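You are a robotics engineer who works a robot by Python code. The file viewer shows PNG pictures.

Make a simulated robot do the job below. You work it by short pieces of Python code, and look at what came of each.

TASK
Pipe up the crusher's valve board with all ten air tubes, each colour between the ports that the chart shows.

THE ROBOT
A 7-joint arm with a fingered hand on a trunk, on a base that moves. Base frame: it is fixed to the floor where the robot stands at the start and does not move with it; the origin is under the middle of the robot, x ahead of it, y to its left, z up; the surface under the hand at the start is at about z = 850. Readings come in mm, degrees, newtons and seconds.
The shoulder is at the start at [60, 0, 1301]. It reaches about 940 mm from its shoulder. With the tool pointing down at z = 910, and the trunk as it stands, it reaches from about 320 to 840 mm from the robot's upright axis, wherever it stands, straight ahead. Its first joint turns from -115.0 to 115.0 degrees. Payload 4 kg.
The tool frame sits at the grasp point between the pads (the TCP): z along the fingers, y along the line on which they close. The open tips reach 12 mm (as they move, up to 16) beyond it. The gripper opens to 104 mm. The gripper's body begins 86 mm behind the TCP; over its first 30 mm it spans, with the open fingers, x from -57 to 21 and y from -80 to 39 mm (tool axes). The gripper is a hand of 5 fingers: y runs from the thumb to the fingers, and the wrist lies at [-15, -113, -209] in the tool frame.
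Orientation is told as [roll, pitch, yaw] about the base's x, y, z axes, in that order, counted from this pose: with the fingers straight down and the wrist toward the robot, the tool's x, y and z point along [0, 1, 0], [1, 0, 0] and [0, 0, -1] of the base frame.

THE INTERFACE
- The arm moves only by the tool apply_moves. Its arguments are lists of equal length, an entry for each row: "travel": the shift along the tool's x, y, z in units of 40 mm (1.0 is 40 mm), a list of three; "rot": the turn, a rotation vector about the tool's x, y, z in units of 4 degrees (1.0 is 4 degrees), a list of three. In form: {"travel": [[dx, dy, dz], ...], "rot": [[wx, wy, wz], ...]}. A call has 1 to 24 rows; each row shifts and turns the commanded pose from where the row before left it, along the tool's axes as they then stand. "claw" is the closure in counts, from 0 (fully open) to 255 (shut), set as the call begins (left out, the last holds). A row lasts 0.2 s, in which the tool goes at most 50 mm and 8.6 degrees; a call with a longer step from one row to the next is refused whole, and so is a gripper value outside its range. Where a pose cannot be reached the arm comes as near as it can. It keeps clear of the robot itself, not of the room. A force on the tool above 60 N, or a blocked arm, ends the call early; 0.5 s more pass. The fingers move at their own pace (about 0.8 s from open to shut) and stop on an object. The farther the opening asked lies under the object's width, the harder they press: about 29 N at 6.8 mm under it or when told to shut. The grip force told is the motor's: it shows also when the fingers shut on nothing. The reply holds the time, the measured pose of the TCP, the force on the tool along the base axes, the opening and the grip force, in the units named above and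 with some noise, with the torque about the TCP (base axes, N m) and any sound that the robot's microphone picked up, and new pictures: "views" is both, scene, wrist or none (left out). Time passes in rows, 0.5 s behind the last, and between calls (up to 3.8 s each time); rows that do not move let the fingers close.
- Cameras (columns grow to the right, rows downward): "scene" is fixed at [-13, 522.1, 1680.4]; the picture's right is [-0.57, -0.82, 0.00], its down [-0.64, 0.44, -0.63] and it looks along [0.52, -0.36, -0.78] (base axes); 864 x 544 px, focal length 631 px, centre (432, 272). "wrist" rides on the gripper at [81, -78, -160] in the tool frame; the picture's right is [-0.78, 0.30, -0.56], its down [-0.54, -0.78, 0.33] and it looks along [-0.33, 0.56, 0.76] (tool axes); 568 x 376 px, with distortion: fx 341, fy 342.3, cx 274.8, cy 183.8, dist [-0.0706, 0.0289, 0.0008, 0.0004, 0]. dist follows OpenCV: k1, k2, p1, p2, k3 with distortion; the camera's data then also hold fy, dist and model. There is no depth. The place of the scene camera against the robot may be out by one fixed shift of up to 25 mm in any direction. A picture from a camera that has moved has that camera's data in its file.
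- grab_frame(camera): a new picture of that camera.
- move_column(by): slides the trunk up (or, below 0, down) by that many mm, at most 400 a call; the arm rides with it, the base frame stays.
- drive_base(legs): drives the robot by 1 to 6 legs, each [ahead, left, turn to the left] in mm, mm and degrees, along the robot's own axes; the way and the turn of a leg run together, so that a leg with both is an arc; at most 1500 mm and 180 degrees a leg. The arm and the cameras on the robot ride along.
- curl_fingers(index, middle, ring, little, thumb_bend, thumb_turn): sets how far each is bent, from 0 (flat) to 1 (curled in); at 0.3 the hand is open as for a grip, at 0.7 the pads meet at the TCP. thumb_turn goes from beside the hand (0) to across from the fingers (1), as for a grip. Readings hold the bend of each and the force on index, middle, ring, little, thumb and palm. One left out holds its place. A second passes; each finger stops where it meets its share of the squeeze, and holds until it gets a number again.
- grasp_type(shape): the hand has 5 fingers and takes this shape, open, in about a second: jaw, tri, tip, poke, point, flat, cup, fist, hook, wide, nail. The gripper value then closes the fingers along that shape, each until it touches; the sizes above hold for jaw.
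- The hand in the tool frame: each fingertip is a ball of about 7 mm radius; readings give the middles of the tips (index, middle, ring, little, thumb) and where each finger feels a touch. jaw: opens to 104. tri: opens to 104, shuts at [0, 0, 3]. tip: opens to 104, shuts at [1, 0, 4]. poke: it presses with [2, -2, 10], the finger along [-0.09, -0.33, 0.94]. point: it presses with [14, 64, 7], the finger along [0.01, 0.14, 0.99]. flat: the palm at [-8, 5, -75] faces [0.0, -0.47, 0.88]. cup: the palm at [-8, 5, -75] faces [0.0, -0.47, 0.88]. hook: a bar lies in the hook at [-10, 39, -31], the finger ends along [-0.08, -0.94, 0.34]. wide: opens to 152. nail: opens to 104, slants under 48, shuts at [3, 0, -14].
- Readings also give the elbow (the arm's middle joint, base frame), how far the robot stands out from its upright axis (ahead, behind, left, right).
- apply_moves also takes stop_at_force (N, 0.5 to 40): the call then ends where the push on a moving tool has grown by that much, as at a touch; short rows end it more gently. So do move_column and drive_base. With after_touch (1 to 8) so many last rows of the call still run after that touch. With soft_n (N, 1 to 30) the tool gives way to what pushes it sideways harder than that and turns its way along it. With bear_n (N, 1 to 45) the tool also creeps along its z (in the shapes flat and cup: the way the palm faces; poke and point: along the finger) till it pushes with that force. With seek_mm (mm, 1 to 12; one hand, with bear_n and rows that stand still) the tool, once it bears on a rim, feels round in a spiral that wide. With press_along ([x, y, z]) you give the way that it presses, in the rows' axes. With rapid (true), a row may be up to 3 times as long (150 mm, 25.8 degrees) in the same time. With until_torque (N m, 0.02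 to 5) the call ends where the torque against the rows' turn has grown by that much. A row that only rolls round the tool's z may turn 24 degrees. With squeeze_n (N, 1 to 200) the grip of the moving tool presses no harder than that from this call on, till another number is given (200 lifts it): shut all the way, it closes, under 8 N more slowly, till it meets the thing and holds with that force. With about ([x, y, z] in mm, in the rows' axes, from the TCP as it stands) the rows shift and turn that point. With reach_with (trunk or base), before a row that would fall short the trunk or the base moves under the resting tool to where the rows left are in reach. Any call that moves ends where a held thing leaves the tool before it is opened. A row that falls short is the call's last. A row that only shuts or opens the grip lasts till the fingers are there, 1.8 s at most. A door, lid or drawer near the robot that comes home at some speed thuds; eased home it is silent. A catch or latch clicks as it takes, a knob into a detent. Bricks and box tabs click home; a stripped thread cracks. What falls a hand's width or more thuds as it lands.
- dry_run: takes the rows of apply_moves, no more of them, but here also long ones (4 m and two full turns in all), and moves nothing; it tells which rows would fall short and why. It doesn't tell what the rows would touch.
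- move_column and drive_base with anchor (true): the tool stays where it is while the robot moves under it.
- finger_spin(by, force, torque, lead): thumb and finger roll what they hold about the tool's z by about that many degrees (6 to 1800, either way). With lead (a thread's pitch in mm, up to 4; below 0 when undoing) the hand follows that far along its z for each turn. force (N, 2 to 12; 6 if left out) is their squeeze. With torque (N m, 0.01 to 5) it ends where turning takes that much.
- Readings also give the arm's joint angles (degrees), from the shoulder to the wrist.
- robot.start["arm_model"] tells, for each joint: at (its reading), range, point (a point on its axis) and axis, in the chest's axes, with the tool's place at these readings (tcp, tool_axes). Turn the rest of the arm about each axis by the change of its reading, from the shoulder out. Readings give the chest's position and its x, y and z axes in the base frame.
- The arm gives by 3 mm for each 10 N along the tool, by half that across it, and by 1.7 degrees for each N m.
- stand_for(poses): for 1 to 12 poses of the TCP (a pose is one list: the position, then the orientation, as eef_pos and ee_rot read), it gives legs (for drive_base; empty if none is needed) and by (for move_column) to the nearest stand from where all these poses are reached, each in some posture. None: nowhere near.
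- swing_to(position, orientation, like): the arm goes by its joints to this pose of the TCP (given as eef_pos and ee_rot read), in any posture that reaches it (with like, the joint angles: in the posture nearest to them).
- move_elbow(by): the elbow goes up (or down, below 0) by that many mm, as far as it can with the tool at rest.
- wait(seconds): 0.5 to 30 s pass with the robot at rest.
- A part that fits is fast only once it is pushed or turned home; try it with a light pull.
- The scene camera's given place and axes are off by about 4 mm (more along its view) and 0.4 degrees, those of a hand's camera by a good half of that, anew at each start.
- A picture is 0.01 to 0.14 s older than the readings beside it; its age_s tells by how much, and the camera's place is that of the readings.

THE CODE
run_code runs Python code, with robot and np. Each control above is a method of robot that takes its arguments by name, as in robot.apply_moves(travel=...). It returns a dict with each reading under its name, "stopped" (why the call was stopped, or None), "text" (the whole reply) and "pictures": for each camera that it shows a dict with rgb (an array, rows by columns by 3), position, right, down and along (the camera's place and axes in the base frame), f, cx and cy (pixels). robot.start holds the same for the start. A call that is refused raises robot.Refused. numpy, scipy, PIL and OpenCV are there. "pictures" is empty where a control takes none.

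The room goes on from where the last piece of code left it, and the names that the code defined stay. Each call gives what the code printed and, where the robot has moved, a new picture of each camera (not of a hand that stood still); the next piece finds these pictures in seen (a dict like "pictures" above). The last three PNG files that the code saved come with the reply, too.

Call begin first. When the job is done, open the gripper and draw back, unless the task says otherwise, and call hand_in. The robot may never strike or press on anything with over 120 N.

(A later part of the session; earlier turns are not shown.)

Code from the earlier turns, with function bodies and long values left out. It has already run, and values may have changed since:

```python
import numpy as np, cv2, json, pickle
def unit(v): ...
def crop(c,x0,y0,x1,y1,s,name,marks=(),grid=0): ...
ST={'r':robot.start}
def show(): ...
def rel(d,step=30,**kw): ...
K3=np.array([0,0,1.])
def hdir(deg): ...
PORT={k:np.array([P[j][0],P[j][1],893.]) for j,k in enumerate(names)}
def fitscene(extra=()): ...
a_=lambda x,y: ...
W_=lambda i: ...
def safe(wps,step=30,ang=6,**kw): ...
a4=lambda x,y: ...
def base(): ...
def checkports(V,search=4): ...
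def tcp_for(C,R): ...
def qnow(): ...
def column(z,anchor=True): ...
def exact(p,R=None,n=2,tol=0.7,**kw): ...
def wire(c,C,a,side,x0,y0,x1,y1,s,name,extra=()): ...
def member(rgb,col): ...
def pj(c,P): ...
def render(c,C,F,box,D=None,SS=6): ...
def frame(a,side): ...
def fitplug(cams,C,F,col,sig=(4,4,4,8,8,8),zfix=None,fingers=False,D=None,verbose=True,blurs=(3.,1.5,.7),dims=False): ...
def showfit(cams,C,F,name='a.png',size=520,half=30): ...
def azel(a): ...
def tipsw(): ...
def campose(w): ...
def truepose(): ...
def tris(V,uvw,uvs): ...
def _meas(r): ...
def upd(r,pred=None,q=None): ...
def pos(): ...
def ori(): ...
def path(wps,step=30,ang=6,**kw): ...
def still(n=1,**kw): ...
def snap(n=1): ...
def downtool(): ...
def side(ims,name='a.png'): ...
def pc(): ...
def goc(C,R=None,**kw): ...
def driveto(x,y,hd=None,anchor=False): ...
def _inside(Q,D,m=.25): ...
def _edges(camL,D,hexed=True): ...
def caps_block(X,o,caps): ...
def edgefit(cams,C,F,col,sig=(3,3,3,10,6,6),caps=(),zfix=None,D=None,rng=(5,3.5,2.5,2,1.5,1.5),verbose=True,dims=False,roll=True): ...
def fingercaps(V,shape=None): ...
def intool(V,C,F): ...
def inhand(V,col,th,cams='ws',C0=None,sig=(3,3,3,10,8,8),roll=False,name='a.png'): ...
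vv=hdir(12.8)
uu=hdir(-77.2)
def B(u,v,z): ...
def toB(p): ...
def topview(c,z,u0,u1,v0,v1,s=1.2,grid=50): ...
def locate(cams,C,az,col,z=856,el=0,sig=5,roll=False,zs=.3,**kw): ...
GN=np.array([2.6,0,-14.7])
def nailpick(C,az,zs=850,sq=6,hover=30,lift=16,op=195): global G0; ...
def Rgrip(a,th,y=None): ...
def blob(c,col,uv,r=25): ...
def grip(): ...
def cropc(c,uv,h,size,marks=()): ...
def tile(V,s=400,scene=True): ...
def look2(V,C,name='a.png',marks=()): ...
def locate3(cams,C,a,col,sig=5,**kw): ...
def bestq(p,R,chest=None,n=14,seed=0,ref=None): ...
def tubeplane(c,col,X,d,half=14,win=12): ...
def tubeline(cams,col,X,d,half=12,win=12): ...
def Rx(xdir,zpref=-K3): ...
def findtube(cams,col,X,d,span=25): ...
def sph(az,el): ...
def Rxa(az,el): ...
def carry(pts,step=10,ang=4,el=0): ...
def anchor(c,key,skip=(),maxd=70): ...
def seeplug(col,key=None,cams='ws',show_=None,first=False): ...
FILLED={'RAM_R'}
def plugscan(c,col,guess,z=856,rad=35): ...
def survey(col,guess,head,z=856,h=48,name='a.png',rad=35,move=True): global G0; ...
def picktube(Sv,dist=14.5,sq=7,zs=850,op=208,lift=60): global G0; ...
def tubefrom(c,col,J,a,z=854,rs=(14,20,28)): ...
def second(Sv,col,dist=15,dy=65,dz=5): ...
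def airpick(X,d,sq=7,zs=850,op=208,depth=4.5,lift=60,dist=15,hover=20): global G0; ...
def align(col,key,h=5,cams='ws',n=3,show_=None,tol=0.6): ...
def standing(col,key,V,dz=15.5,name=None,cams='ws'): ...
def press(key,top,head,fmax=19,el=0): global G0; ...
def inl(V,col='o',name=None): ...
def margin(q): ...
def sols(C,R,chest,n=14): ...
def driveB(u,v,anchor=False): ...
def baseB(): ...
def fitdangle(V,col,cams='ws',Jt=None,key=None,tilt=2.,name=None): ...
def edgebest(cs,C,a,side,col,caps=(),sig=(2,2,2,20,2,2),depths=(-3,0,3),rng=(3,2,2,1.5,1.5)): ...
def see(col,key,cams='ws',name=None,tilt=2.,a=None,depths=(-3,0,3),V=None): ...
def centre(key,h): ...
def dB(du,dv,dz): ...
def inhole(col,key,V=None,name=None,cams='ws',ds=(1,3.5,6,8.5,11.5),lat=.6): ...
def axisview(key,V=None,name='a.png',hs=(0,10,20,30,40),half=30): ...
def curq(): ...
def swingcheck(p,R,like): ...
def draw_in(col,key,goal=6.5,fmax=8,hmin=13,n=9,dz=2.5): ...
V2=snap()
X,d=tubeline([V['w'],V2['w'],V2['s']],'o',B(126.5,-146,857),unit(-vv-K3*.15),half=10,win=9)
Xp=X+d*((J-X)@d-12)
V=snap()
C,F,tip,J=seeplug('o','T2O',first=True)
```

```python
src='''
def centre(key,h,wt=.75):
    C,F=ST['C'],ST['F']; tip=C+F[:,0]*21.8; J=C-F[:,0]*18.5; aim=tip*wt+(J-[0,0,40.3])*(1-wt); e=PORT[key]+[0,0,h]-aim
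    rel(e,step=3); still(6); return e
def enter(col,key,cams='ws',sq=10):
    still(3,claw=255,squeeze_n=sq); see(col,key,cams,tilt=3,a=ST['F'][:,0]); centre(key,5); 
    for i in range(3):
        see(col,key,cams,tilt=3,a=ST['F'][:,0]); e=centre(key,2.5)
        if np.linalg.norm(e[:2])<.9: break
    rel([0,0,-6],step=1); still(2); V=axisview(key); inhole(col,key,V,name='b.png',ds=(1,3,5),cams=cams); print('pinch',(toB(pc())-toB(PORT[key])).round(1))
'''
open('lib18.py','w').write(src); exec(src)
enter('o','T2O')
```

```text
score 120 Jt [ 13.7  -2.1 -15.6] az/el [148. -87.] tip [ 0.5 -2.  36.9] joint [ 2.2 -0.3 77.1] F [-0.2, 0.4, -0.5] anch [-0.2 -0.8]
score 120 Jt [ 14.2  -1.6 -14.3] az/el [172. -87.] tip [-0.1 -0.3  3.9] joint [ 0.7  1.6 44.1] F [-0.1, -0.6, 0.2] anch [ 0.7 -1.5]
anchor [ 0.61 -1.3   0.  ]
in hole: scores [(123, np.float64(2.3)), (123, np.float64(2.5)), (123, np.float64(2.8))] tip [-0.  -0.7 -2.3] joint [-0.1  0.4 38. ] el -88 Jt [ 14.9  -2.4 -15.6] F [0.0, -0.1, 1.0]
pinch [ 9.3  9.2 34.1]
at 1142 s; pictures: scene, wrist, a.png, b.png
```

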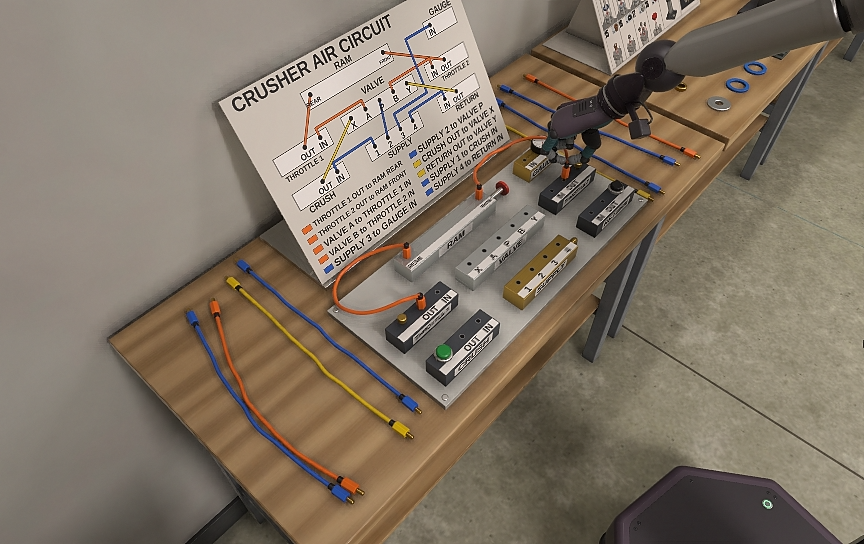

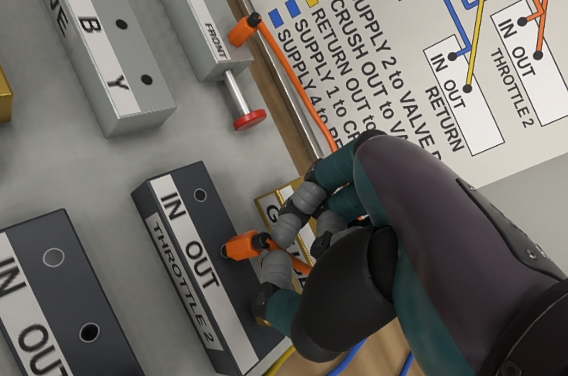

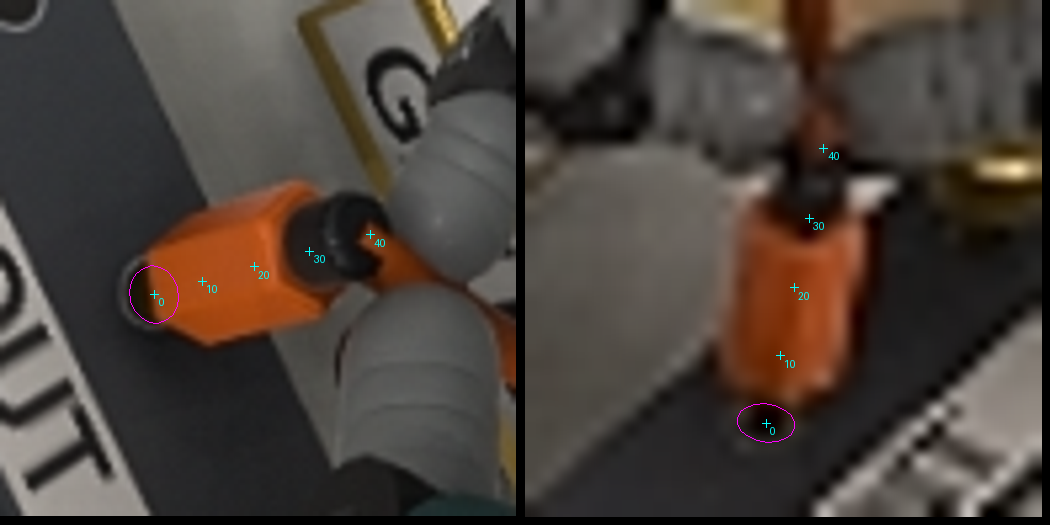

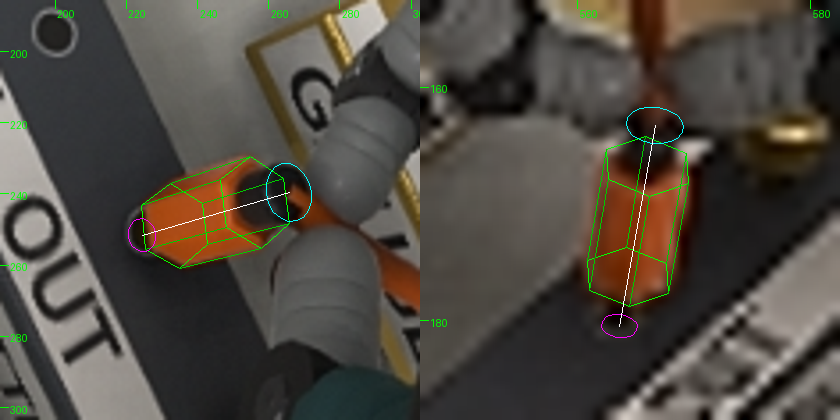

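```python
draw_in('o','T2O',n=8,hmin=17,fmax=8.5); V=axisview('T2O'); grip()
```

```text
in hole: scores [(121, np.float64(3.3)), (120, np.float64(3.6)), (121, np.float64(3.9))] tip [-0.  -0.5 -3.3] joint [-0.1 -0.1 37. ] el -89 Jt [ 14.2  -3.2 -16.6] F [0.1, 0.1, 2.5]
   pinch [ 9.1  8.9 31.7] w 0.0
in hole: scores [(121, np.float64(3.7)), (122, np.float64(3.9)), (118, np.float64(4.3))] tip [ 0.1 -0.8 -3.9] joint [-0.1  1.  36.3] el -88 Jt [ 14.   -2.2 -17.5] F [0.1, 0.1, 3.2]
   pinch [ 9.4  9.1 29.7] w 0.0
in hole: scores [(124, np.float64(5.4)), (123, np.float64(5.6)), (123, np.float64(5.9))] tip [-0.1 -0.4 -5.4] joint [-0.  -0.1 34.9] el -90 Jt [ 13.9  -2.3 -19. ] F [-0.6, 0.2, 4.3]
   pinch [ 9.3  8.4 27.6] w 0.3
in hole: scores [(124, np.float64(5.8)), (125, np.float64(6.0)), (124, np.float64(6.4))] tip [-0.2 -0.5 -6. ] joint [ 0.5  0.3 34.3] el -88 Jt [ 13.7  -1.8 -19.8] F [-0.4, -0.1, 5.8]
   pinch [ 9.4  8.4 25.3] w 0.6
in hole: scores [(122, np.float64(6.3)), (122, np.float64(6.6)), (120, np.float64(6.9))] tip [-0.2 -0.6 -6.6] joint [ 0.6  0.5 33.7] el -88 Jt [ 12.8  -2.8 -21.7] F [0.3, -0.1, 5.9]
   pinch [ 8.9  8.3 23. ] w 0.8
anchor [-0.44 -0.61  0.  ]
w 0.8 gf 9.9 ff [0.6, 0.3] tips [  4.6   5.7 -13.4] [  2.  -10.8 -16.8] z [918.8 922.3] F [1.0, 0.1, 6.1] touch [[8.0, 1.2, -12.2], [8.5, -5.4, -9.1]]
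at 1150 s; pictures: scene, wrist, a.png
```

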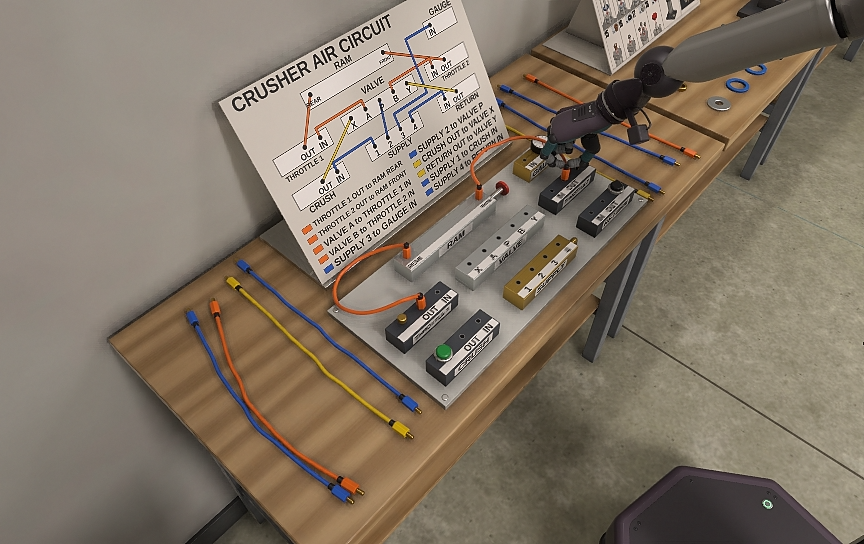

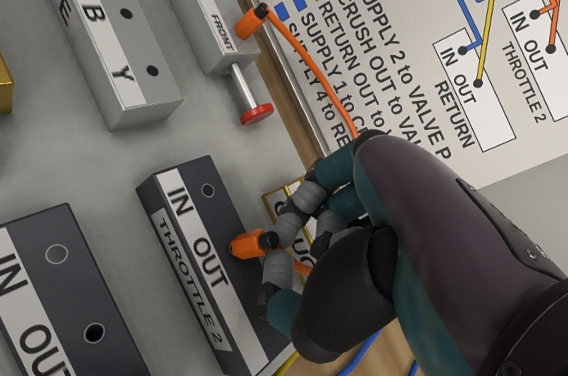

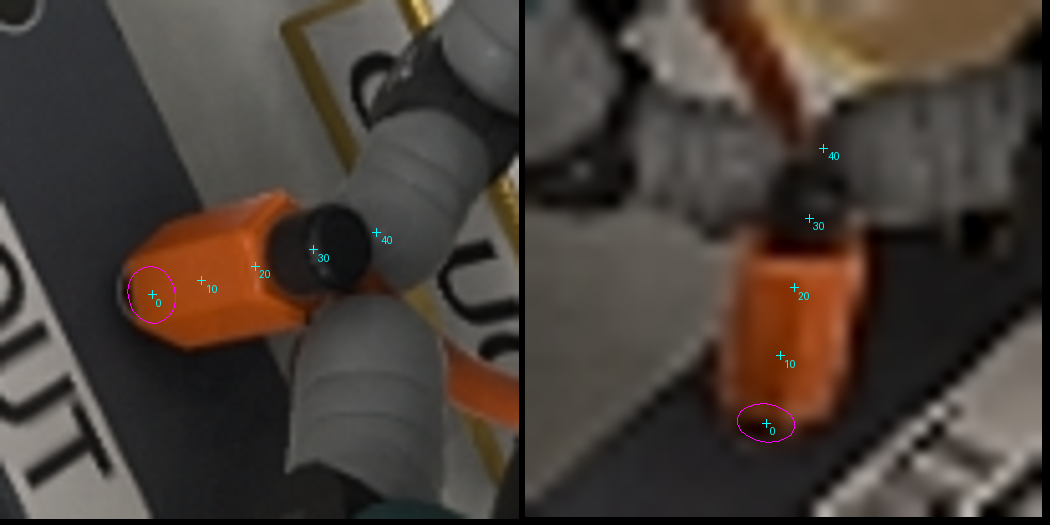

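```python
src='''
def release(col,key,head):
    still(5,claw=222); rel(-hdir(head)*5+[0,0,4],step=3); rel([0,0,34],step=8); still(2)
    V=snap(); C,F,J=standing(col,key,V,name='a.png')
    ok=ST['score']>70 and np.linalg.norm((C-PORT[key])[:2])<2.5 and azel(F[:,0])[1]<-80
    return ok,J
def finish(col,key,head):
    ok,J=release(col,key,head)
    if not ok: print('NOT STANDING?'); return False
    h=press(key,J,head); V=snap(); standing(col,key,V,dz=10.5,name='b.png'); print(sorted(FILLED)); return h
'''
open('lib19.py','w').write(src); exec(src)
finish('o','T2O',137)
```

```text
standing score 129 centre [ 1.12  0.22 15.86] top [ 2.16  0.98 34.32] az/el [139. -86.]
NOTE: heard: snap
F [-0.5, -0.4, 16.3] z 34.61599441116232
SNAP
standing score 129 centre [-0.02  0.06 11.05] top [ 0.02  0.56 29.54] az/el [188.6 -88.5]
['RAM_F', 'RAM_R', 'T1O', 'T2O']
at 1170 s; pictures: scene, wrist, a.png, b.png
```

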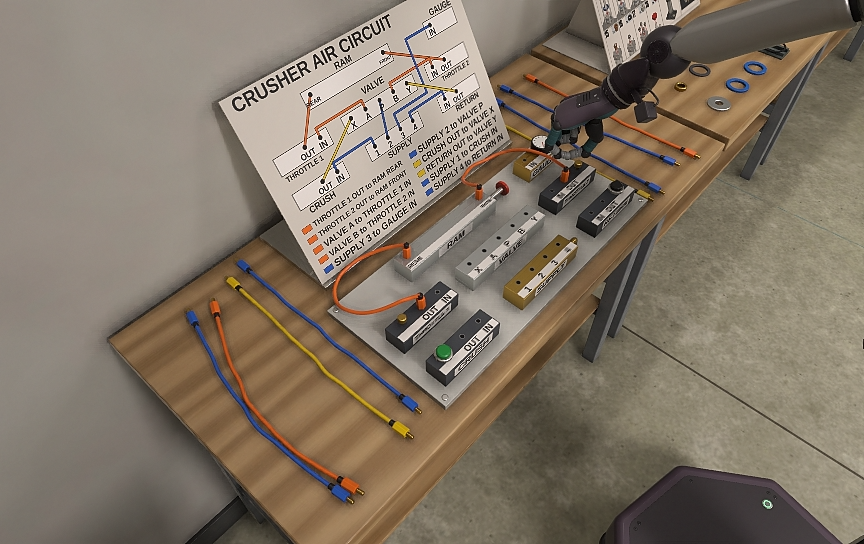

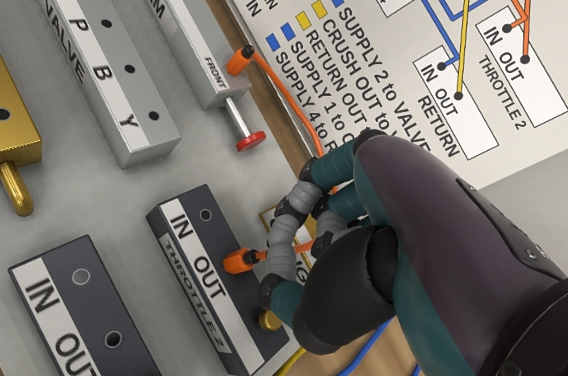

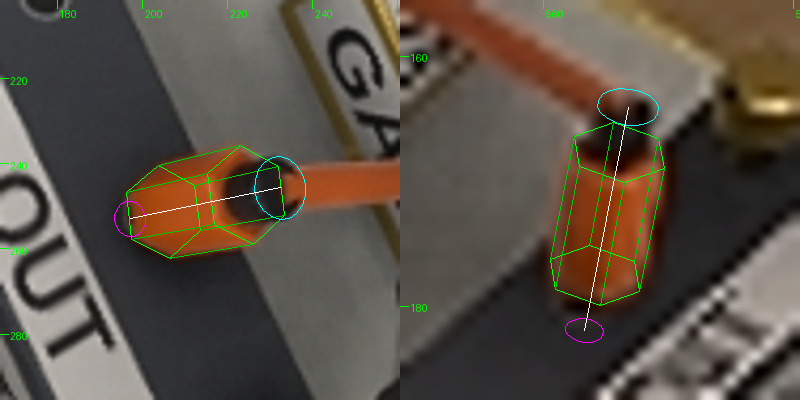

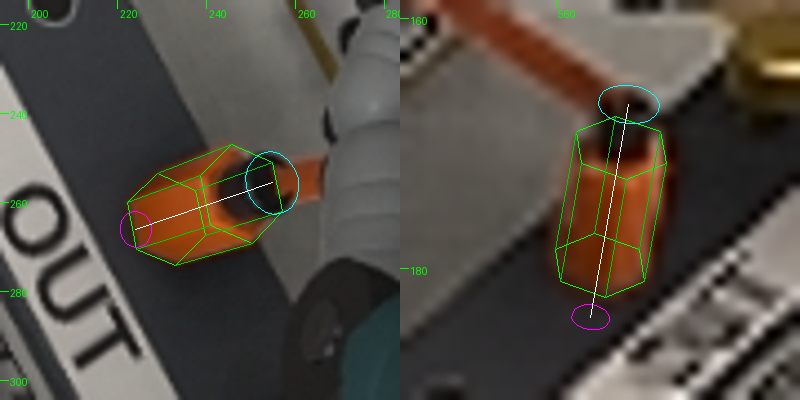

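```python
G0=GN.copy(); carry([(230,20,1000,137,0),(300,90,1010,140,0)],step=20); still(2,claw=205,squeeze_n=200); V=snap()
crop(V['s'],440,120,620,230,5,'a.png');
```

```text
at 1176 s; pictures: scene, wrist, a.png
```

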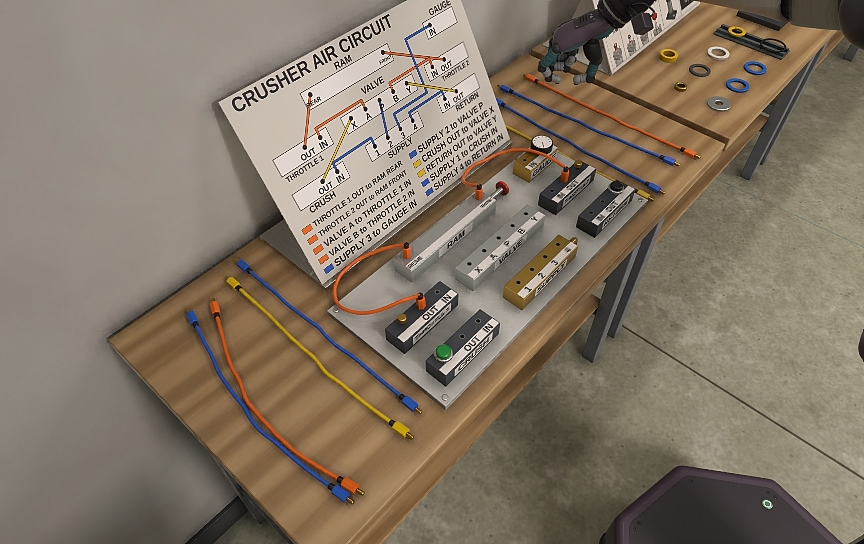

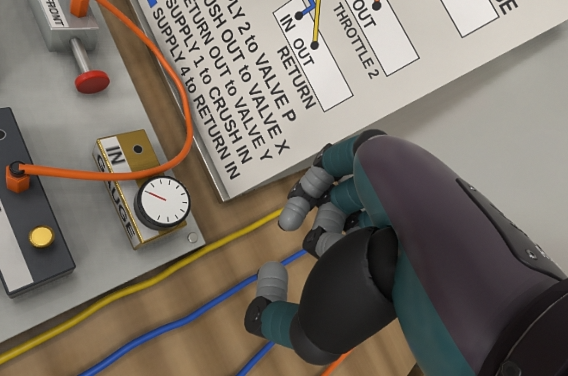

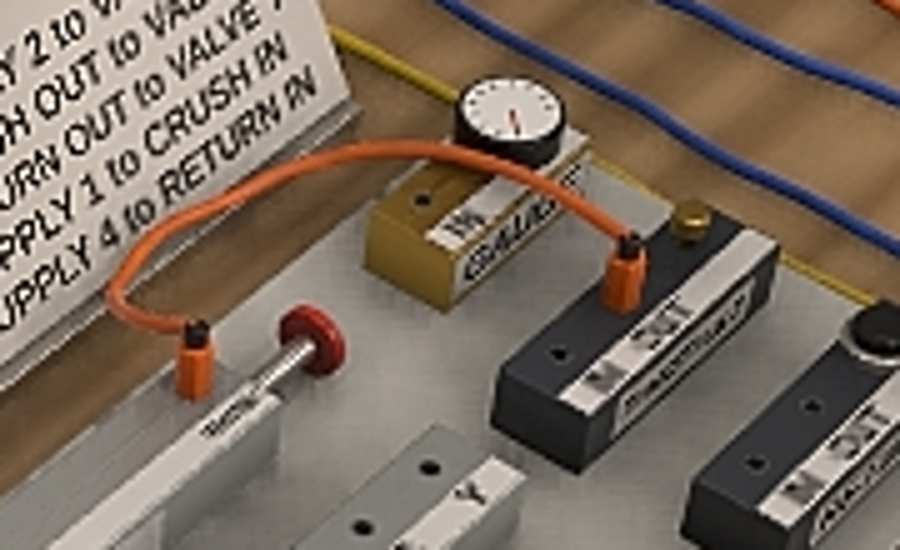

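```python
carry([(330,-40,1010,170,0)],step=25); driveB(200,-560); print(toB(pc()))
carry([(450,-70,960,193,0)],step=25); show(); Sv=survey('o',B(457.5,-120,856),193); show()
```

```text
base [   8.7 -311.6    0.1] chest [14.6, -311.9, 1314.7]
[ 474.72   51.91 1011.99]
t 1182.2 p [544.3, -441.7, 945.0] rpy [0.1, 0.0, 103.0] F [-0.8, 0.3, -0.3] T [-0.01, 0.0, 0.02] w 19.7 gf 0.2 ff [0.1, 0.0, 0.2, 0.0, 0.1, 0.1] q [55.0, 90.6, 60.9, 66.4, -38.7, 71.2, -109.7]
score 91 plug [ 457.42 -120.81  856.02] az [192.9  -0.2] joint [ 457.38 -102.31  856.08] tube heading 192 fold 1
t 1184.0 p [526.4, -463.4, 889.8] rpy [0.2, 0.0, 102.9] F [0.1, 0.3, -0.3] T [0.01, 0.0, 0.0] w 19.7 gf 0.0 ff [0.0, 0.1, 0.1, 0.0, 0.1, 0.0] q [55.9, 95.6, 57.8, 62.6, -40.0, 69.7, -115.0]
at 1184 s; pictures: scene, wrist, a.png
```

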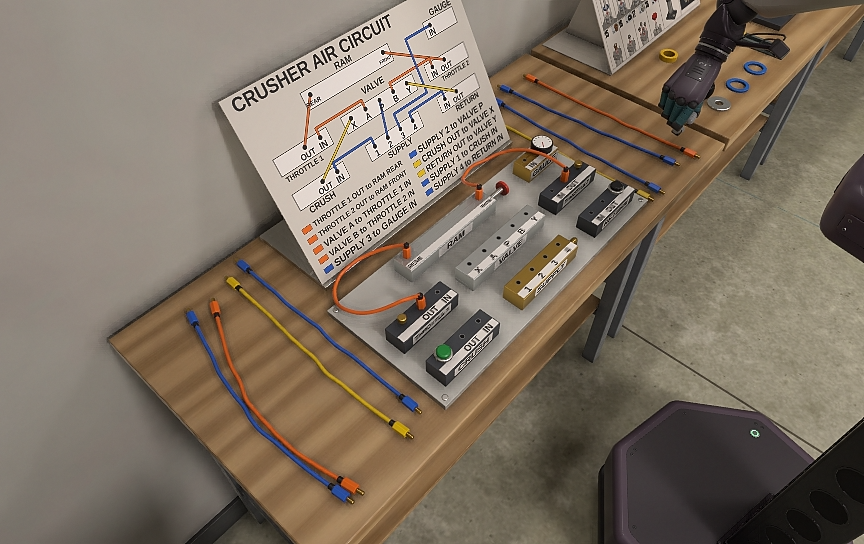

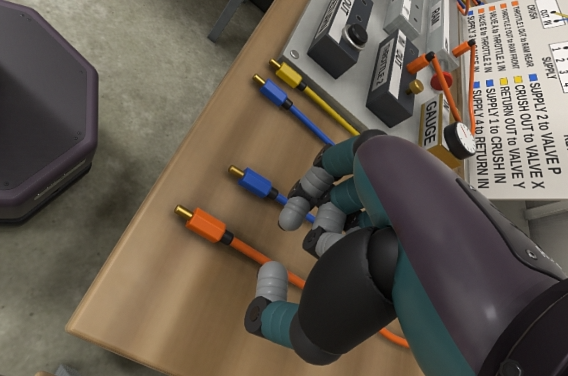

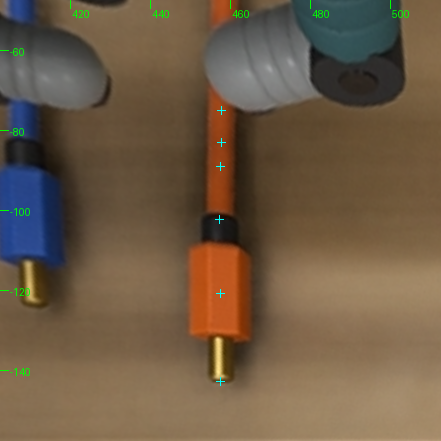

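```python
src='''
def loosen(hd,el=-38,h=869):
    p=toB(pc()); carry([(p[0],p[1],885,hd,el)],step=8,ang=5); rel([0,0,h-pc()[2]],step=3,stop_at_force=4); still(1); grip()
    rel([0,0,45],step=6); still(4)
def pickfresh(Sv,dist=12.5,sq=8):
    picktube(Sv,dist=dist,sq=sq,lift=12); loosen(Sv['hd']); grip()
'''
open('lib20.py','w').write(src); exec(src)
pickfresh(Sv); V=snap(); crop(V['w'],180,170,340,300,4,'a.png'); show()
```

```text
STOPPED: stopped in row 8: the force on the tool changed by as much as was asked; the commanded pose now lies on the ro
w 18.8 gf 0.1 ff [1.7, 0.2] tips [  2.4  17.6 -14.2] [  2.8 -17.3 -15.1] z [856.4 857.5] F [-0.8, 0.7, 3.5] touch [[6.0, 12.2, -6.8]]
w 0.3 gf 8.4 ff [2.2, 0.3] tips [  4.    5.8 -14.2] [  2.4  -9.9 -14.3] z [857.8 857.9] F [-0.6, -0.3, 2.6] touch [[6.9, 10.0, -5.4]]
w 0.0 gf 8.0 ff [0.0, 0.0] tips [  3.8   5.6 -13.3] [  2.4  -9.9 -14.3] z [866.8 867.9] F [0.0, 0.2, 0.0] touch None
w 0.0 gf 7.5 ff [0.1, 0.0] tips [  3.8   5.6 -13.3] [  2.4  -9.9 -14.3] z [870.3 871.9] F [-0.1, 0.5, -0.1] touch None
w 0.0 gf 7.8 ff [0.1, 0.0] tips [  3.8   5.6 -13.3] [  2.4  -9.9 -14.3] z [914.7 916.3] F [0.1, 0.2, -0.5] touch None
t 1201.6 p [531.7, -449.3, 905.8] rpy [-37.8, -0.1, 102.0] F [-0.2, -0.2, -1.1] T [-0.02, 0.01, 0.0] w 0.0 gf 7.6 ff [0.0, 0.1, 0.1, 0.0, 0.0, 0.0] q [80.0, 103.1, 64.2, 85.1, -42.2, 44.7, -141.6]
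at 1202 s; pictures: scene, wrist, a.png
```

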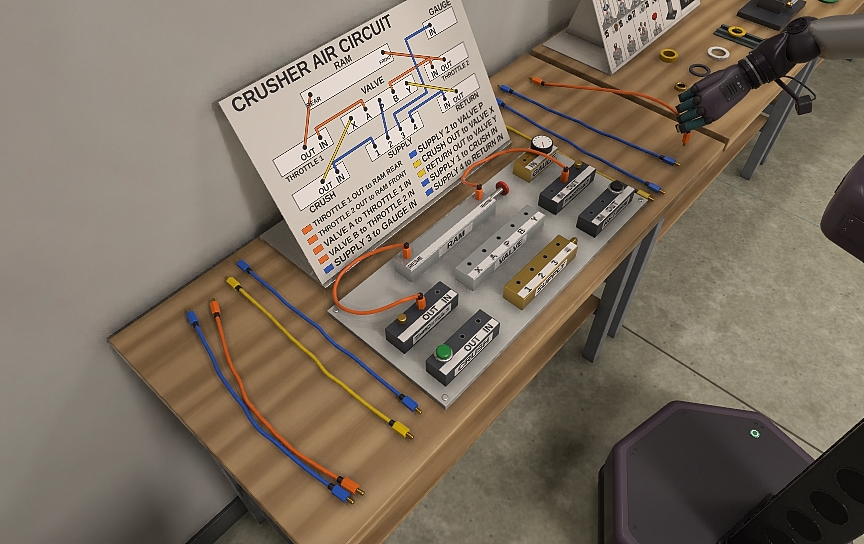

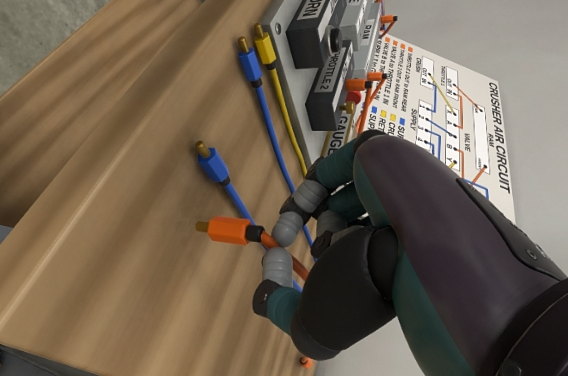

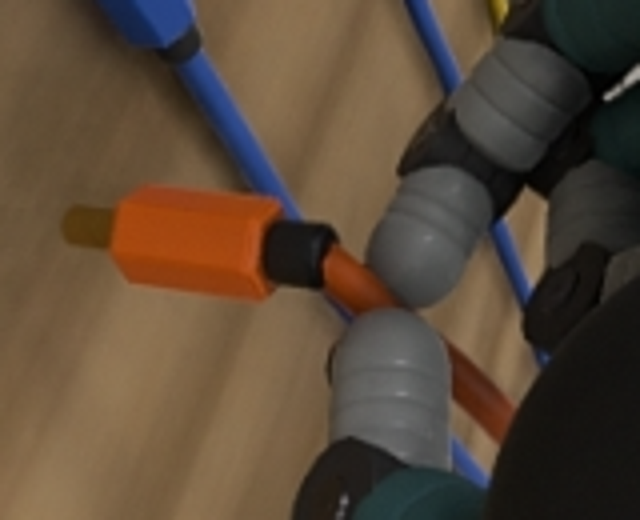

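```python
carry([(457,-110,1000,192,-20),(457,-160,1120,192,-10),(457,-190,1230,192,-10)],step=14); still(2); grip()
driveB(200,-650); driveB(60,-650); print(toB(pc()))
carry([(200,-280,1170,175,-10),(10,-275,1080,152,-5)],step=14); still(3); V=snap(); grip(); show()
```

```text
w 0.0 gf 8.1 ff [0.0, 0.1] tips [  3.8   5.6 -13.3] [  2.   -9.8 -15.2] z [1232.  1234.2] F [-0.6, 0.7, 0.2] touch None
base [ -82.  -327.3    0.5] chest [-75.7, -329.4, 1322.4]
base [-104.6 -192.5    0.3] chest [-103.9, -192.1, 1322.7]
[ 314.41 -278.32 1229.9 ]
w 0.0 gf 7.9 ff [0.1, 0.1] tips [  3.8   5.6 -13.3] [  2.   -9.8 -15.2] z [1082.2 1084.2] F [-0.3, 0.0, -0.3] touch None
t 1226.1 p [244.7, -60.4, 1068.7] rpy [-4.9, 0.0, 62.1] F [-0.3, 0.0, -0.3] T [0.03, 0.04, 0.0] w 0.0 gf 7.9 ff [0.1, 0.1, 0.1, 0.0, 0.1, 0.1] q [37.3, 42.6, 47.4, 140.0, -6.9, -12.9, -60.7]
at 1226 s; pictures: scene, wrist
```

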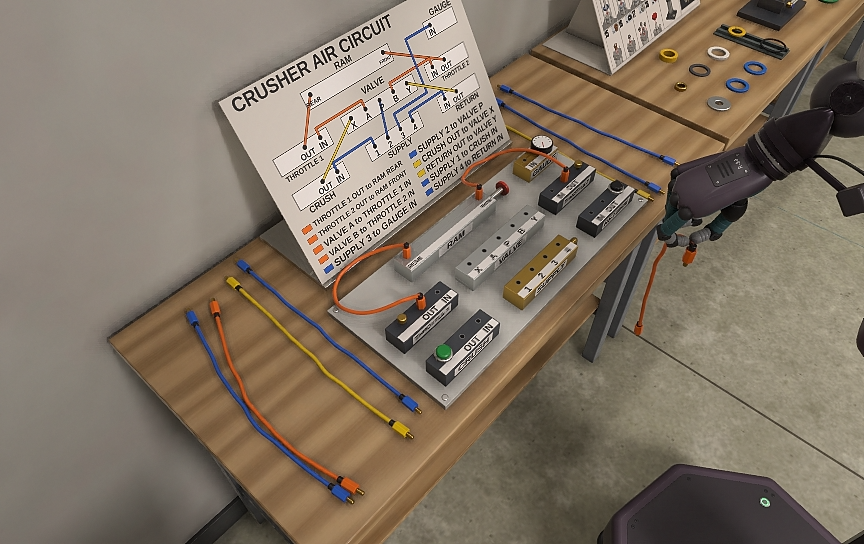

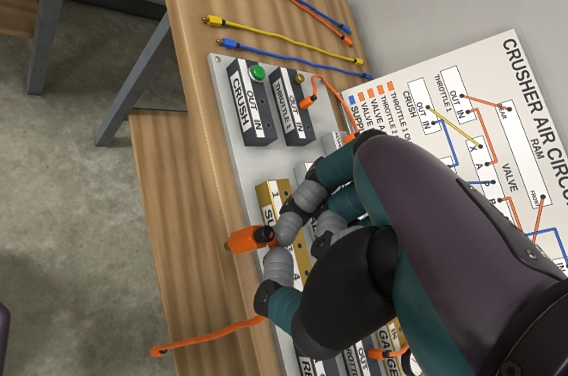

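```python
src='''
def over(key,hd,el=-5,z=965):
    p=toB(PORT[key]-hdir(hd)*12); return (p[0],p[1],z,hd,el)
def firstsee(col,key,Jt=(14.6,-1,-15.),cams='ws'):
    still(8); ST['Jt']=np.array(Jt,float); ST.pop('F',None); ST['a']=-K3
    C,F,tip,J=seeplug(col,key,cams,first=True); ST['F']=F; see(col,key,cams,name='a.png',tilt=3); grip(); print('q',ST['r']['joint angles'])
'''
open('lib21.py','w').write(src); exec(src)
carry([(10,-240,1010,145,-5),(25,-100,990,137,-5),over('B',137)],step=9); firstsee('o','B',(14.6,-1,-18))
```

```text
anchor [-0.56 -0.39  0.  ]
score 129 Jt [ 14.19   0.91 -19.33] az/el [152.5 -86.8] tip-port(uvz) [-2.14 -0.2  40.51] joint [-0.66  1.54 80.75]
score 124 Jt [ 14.3   1.  -19.3] az/el [165. -88.] tip [-1.4  0.4 40.4] joint [-0.8  1.5 80.7] F [-0.4, -0.2, -0.1] anch [-0.6 -0.4]
w 0.0 gf 8.2 ff [0.0, 0.1] tips [  3.8   5.6 -13.3] [  2.   -9.8 -15.2] z [968.6 970.7] F [-0.4, -0.2, -0.1] touch None
q [10.8, 70.1, 28.0, 83.4, 3.2, 1.4, -58.5]
at 1244 s; pictures: scene, wrist, a.png
```

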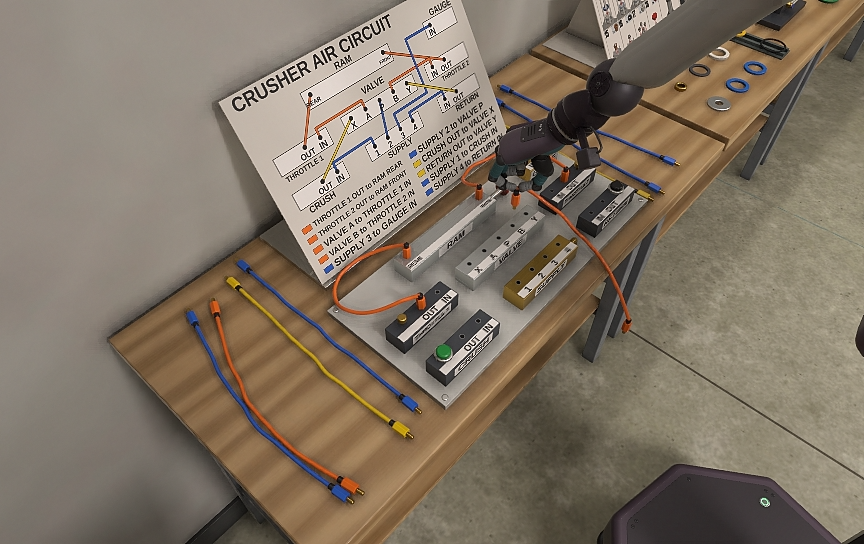

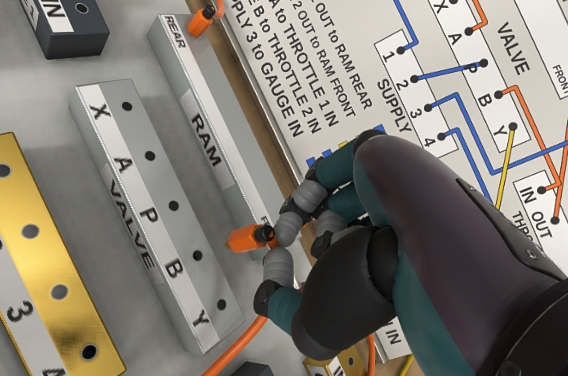

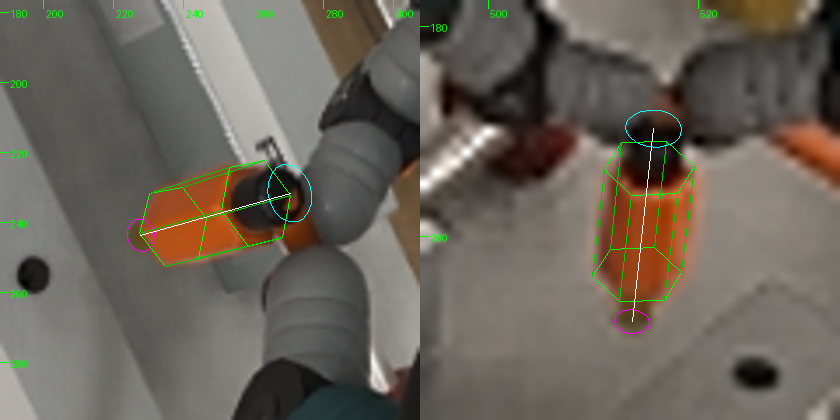

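```python
def entered(key):
    C,F=ST['C'],ST['F']; tip=C+F[:,0]*21.8
    return ST['score']>80 and np.linalg.norm((tip-PORT[key])[:2])<1.8 and tip[2]<892 and ST['r']['contact_force'][2]<4
enter('o','B')
if entered('B'): draw_in('o','B',n=9,hmin=14,fmax=8.5); V=axisview('B'); grip()
```

```text
score 126 Jt [ 15.   -0.5 -20.8] az/el [169. -87.] tip [-1.5 -2.2 41.9] joint [-0.6 -0.1 82.2] F [0.1, -0.3, 0.4] anch [-0.6 -0.5]
score 128 Jt [ 14.7   1.2 -19.1] az/el [138. -88.] tip [-1.5  3.7  3.5] joint [-0.7  4.3 43.8] F [-0.4, 0.3, 0.0] anch [-0.4 -1. ]
score 130 Jt [ 15.5   0.2 -19.1] az/el [162. -88.] tip [-0.6 -2.7  2.7] joint [ 0.3 -1.3 42.9] F [-0.7, 1.1, -0.6] anch [ 0.8 -0.8]
score 130 Jt [ 15.    0.  -18.5] az/el [112. -89.] tip [0.8 1.  1.7] joint [ 1.4  1.1 42. ] F [0.8, 0.0, -0.9] anch [-0.2 -0.2]
anchor [-0.05 -0.75  0.  ]
in hole: scores [(133, np.float64(1.7)), (136, np.float64(2.6)), (135, np.float64(3.0))] tip [-0.1  0.1 -2.6] joint [ 0.2  0.4 37.7] el -89 Jt [ 15.1   0.5 -19.1] F [-0.2, 0.3, 0.8]
pinch [11.7  6.9 30.2]
in hole: scores [(131, np.float64(2.7)), (134, np.float64(3.6)), (132, np.float64(4.0))] tip [-0.   0.4 -3.6] joint [ 0.4 -0.6 36.7] el -88 Jt [ 15.3   0.4 -19.8] F [0.2, -0.4, 3.3]
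   pinch [11.7  6.6 28. ] w 0.0
in hole: scores [(131, np.float64(3.8)), (132, np.float64(4.5)), (132, np.float64(4.9))] tip [-0.1  0.3 -4.5] joint [ 0.2 -0.  35.8] el -89 Jt [ 15.5  -0.6 -20.9] F [-1.0, -0.1, 4.2]
   pinch [11.5  7.3 25.8] w 0.0
in hole: scores [(130, np.float64(4.6)), (133, np.float64(5.4)), (132, np.float64(5.7))] tip [-0.3  0.  -5.4] joint [ 0.  -0.1 34.9] el -90 Jt [ 15.6  -0.3 -22.3] F [-0.7, 0.0, 4.6]
   pinch [11.5  7.3 23.5] w 0.0
in hole: scores [(133, np.float64(5.5)), (134, np.float64(5.8)), (132, np.float64(6.1))] tip [-0.2  0.1 -5.8] joint [-0.2  0.1 34.5] el -90 Jt [ 13.7  -0.7 -23. ] F [0.2, 0.2, 5.8]
   pinch [11.1  7.3 21.5] w 0.0
in hole: scores [(132, np.float64(5.5)), (133, np.float64(6.1)), (126, np.float64(6.6))] tip [ 0.  -0.1 -6.1] joint [-0.   0.4 34.1] el -89 Jt [ 14.   -0.5 -24. ] F [0.9, 0.6, 8.2]
   pinch [11.   7.3 19.7] w 0.7
in hole: scores [(134, np.float64(5.8)), (134, np.float64(6.5)), (123, np.float64(7.3))] tip [-0.5 -1.2 -5.7] joint [ 0.8  1.2 34.5] el -86 Jt [ 13.6  -0.1 -26. ] F [0.2, 0.6, 9.5]
   pinch [11.1  7.2 17.9] w 1.1
anchor [ 0.33 -0.48  0.  ]
w 1.1 gf 10.2 ff [0.1, 0.0] tips [  3.6   5.3 -12.4] [  2.4 -10.  -14.8] z [912.7 915.2] F [-0.2, -0.5, 10.1] touch None
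at 1273 s; pictures: scene, wrist, b.png, a.png
```

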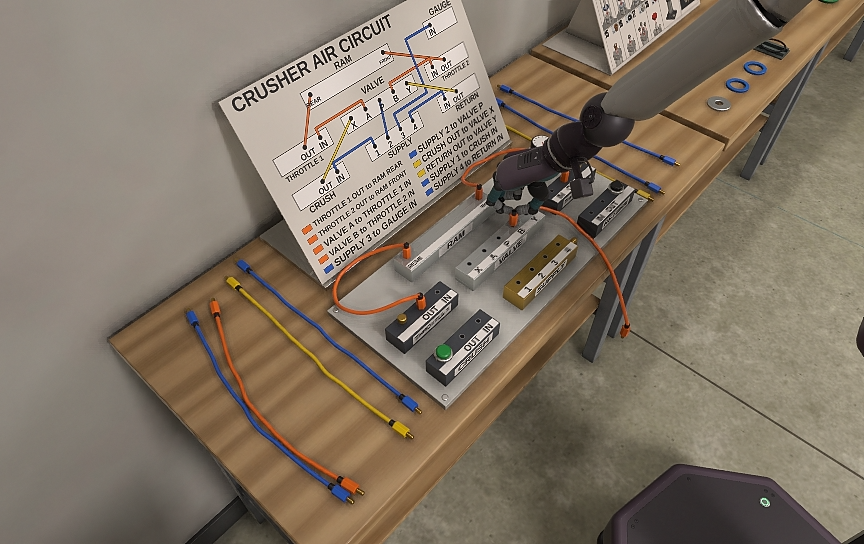

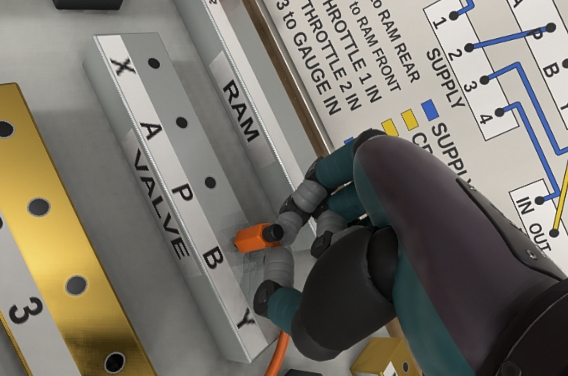

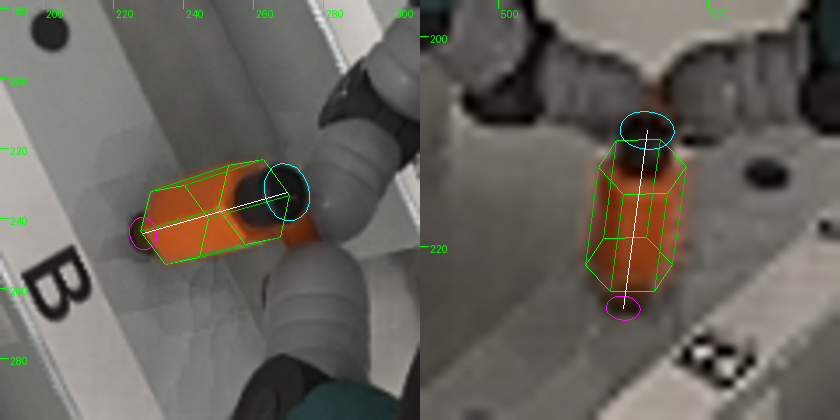

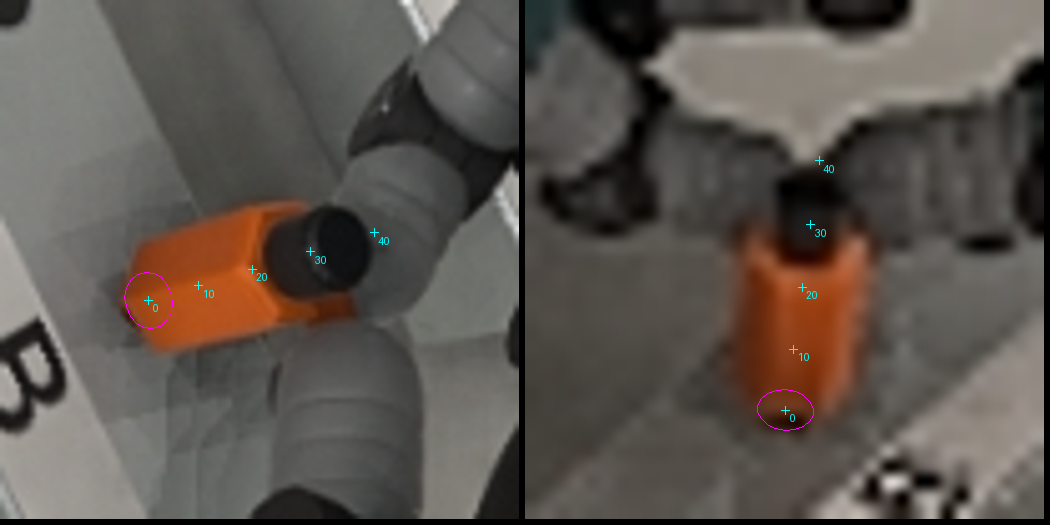

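```python
finish('o','B',137)
```

```text
standing score 116 centre [ 0.39  0.2  16.46] top [ 1.37  0.57 34.93] az/el [123.4 -86.8]
NOTE: heard: snap
F [-2.0, -1.3, 17.3] z 36.152321946630195
SNAP
standing score 107 centre [-0.23 -0.   10.07] top [-0.4  -0.39 28.57] az/el [348.7 -88.7]
['B', 'RAM_F', 'RAM_R', 'T1O', 'T2O']
at 1294 s; pictures: scene, wrist, a.png, b.png
```

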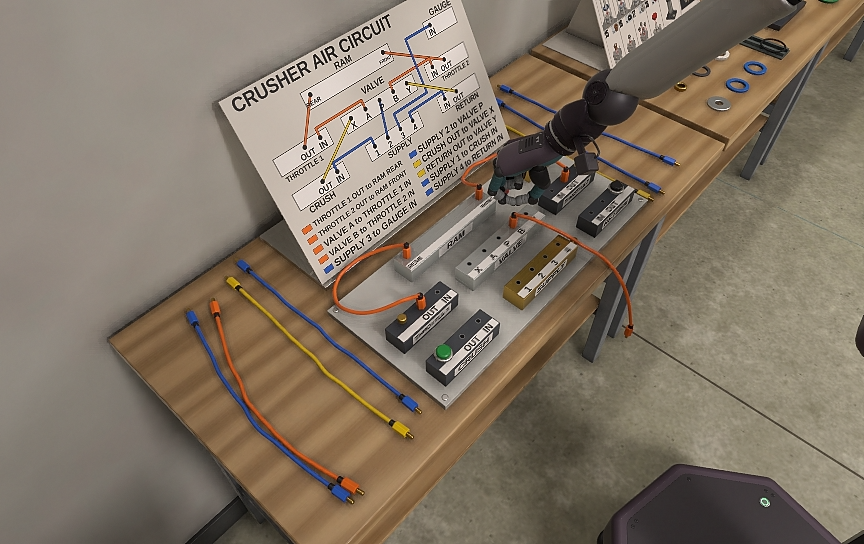

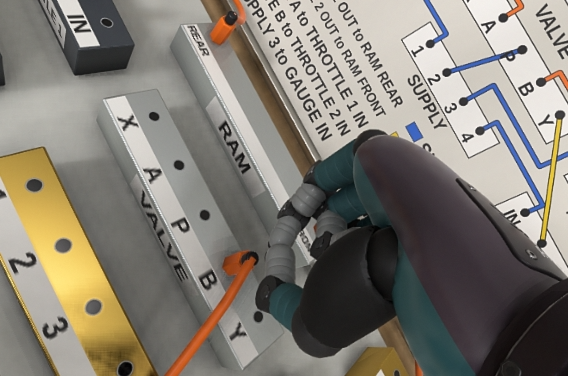

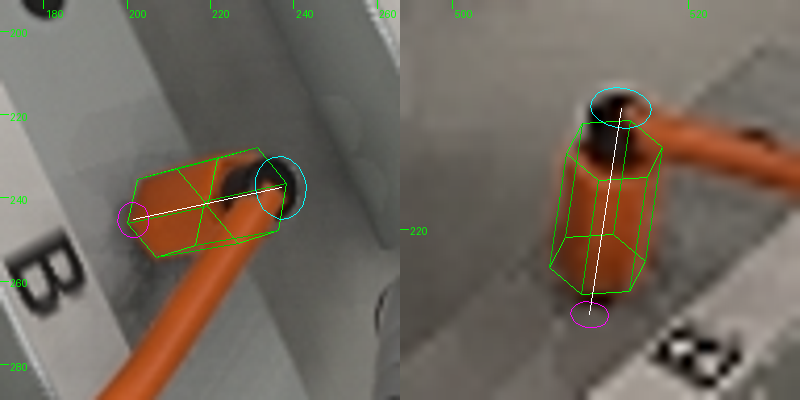

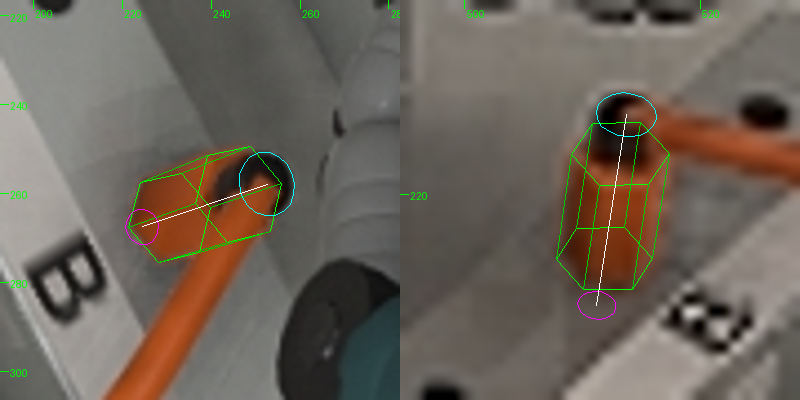

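```python
G0=GN.copy(); carry([(50,0,1000,150,0),(90,-60,990,185,-10)],step=20,ang=6); still(1,claw=205,squeeze_n=200)
driveB(60,-820); print(toB(pc())); show(); V=snap()
crop(V['s'],570,230,670,350,5,'a.png',grid=20);
```

```text
STOPPED: stopped in leg 1: the robot was blocked (the scanner: something stands in the base's way); the commanded pose 
base [-179.3 -203.5    0.4] chest [-177.3, -207.6, 1322.6]
[  89.24 -136.14  991.23]
t 1303.1 p [401.8, -105.3, 977.2] rpy [-10.0, 0.0, 95.1] F [-0.1, 1.1, -0.1] T [0.0, 0.03, -0.01] w 20.5 gf 0.0 ff [0.0, 0.1, 0.1, 0.0, 0.1, 0.1] q [33.0, 77.6, 49.4, 82.6, -18.0, 34.0, -98.5]
at 1303 s; pictures: scene, wrist, a.png
```

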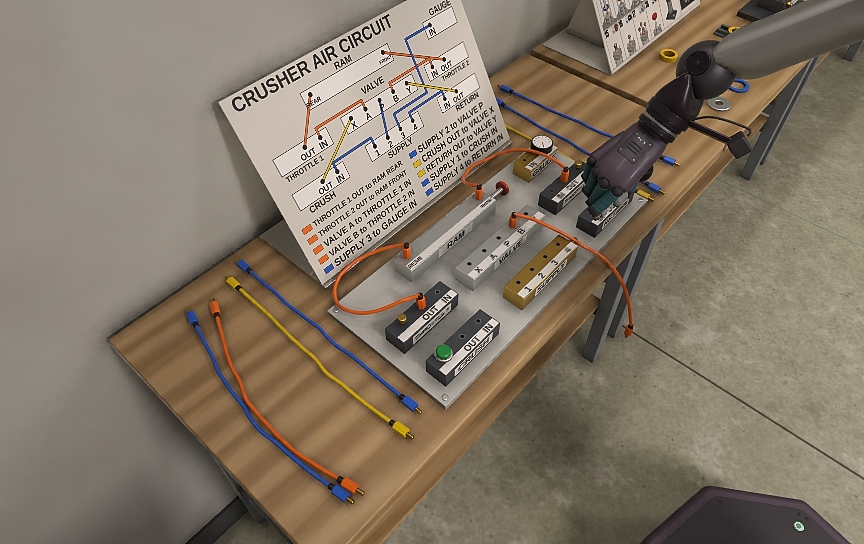

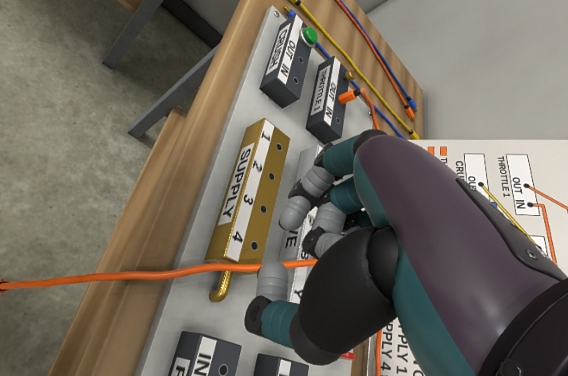

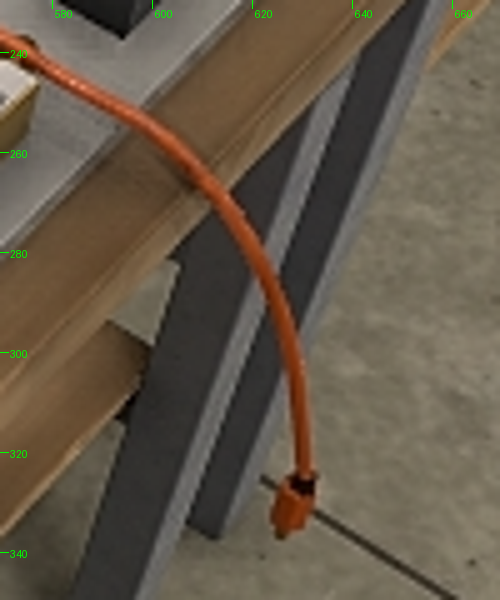

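```python
print(baseB()); print(ST['r']['text'][:200])
carry([(105,-200,930,200,-15)],step=20); still(2); V=snap(); show()
```

```text
[  56.94 -719.49]
clock: 1303.4
eef_pos: [401.8, -105.3, 977.2]
ee_rot: [-10.0, 0.0, 95.1]
contact_force: [-0.2, 0.5, 0.5]
mean force: [0.04, 0.13, -0.44]
wrist_torque: [0.0, -0.01, 0.0]
gripper_width: 20.5
gripper_for
t 1305.8 p [342.8, -131.9, 916.4] rpy [-15.0, -0.1, 109.8] F [-0.5, -0.5, -0.1] T [0.02, 0.0, -0.01] w 20.5 gf 0.1 ff [0.0, 0.0, 0.0, 0.0, 0.0, 0.0] q [40.7, 85.7, 49.2, 87.6, -25.4, 34.5, -116.2]
at 1306 s; pictures: scene, wrist
```

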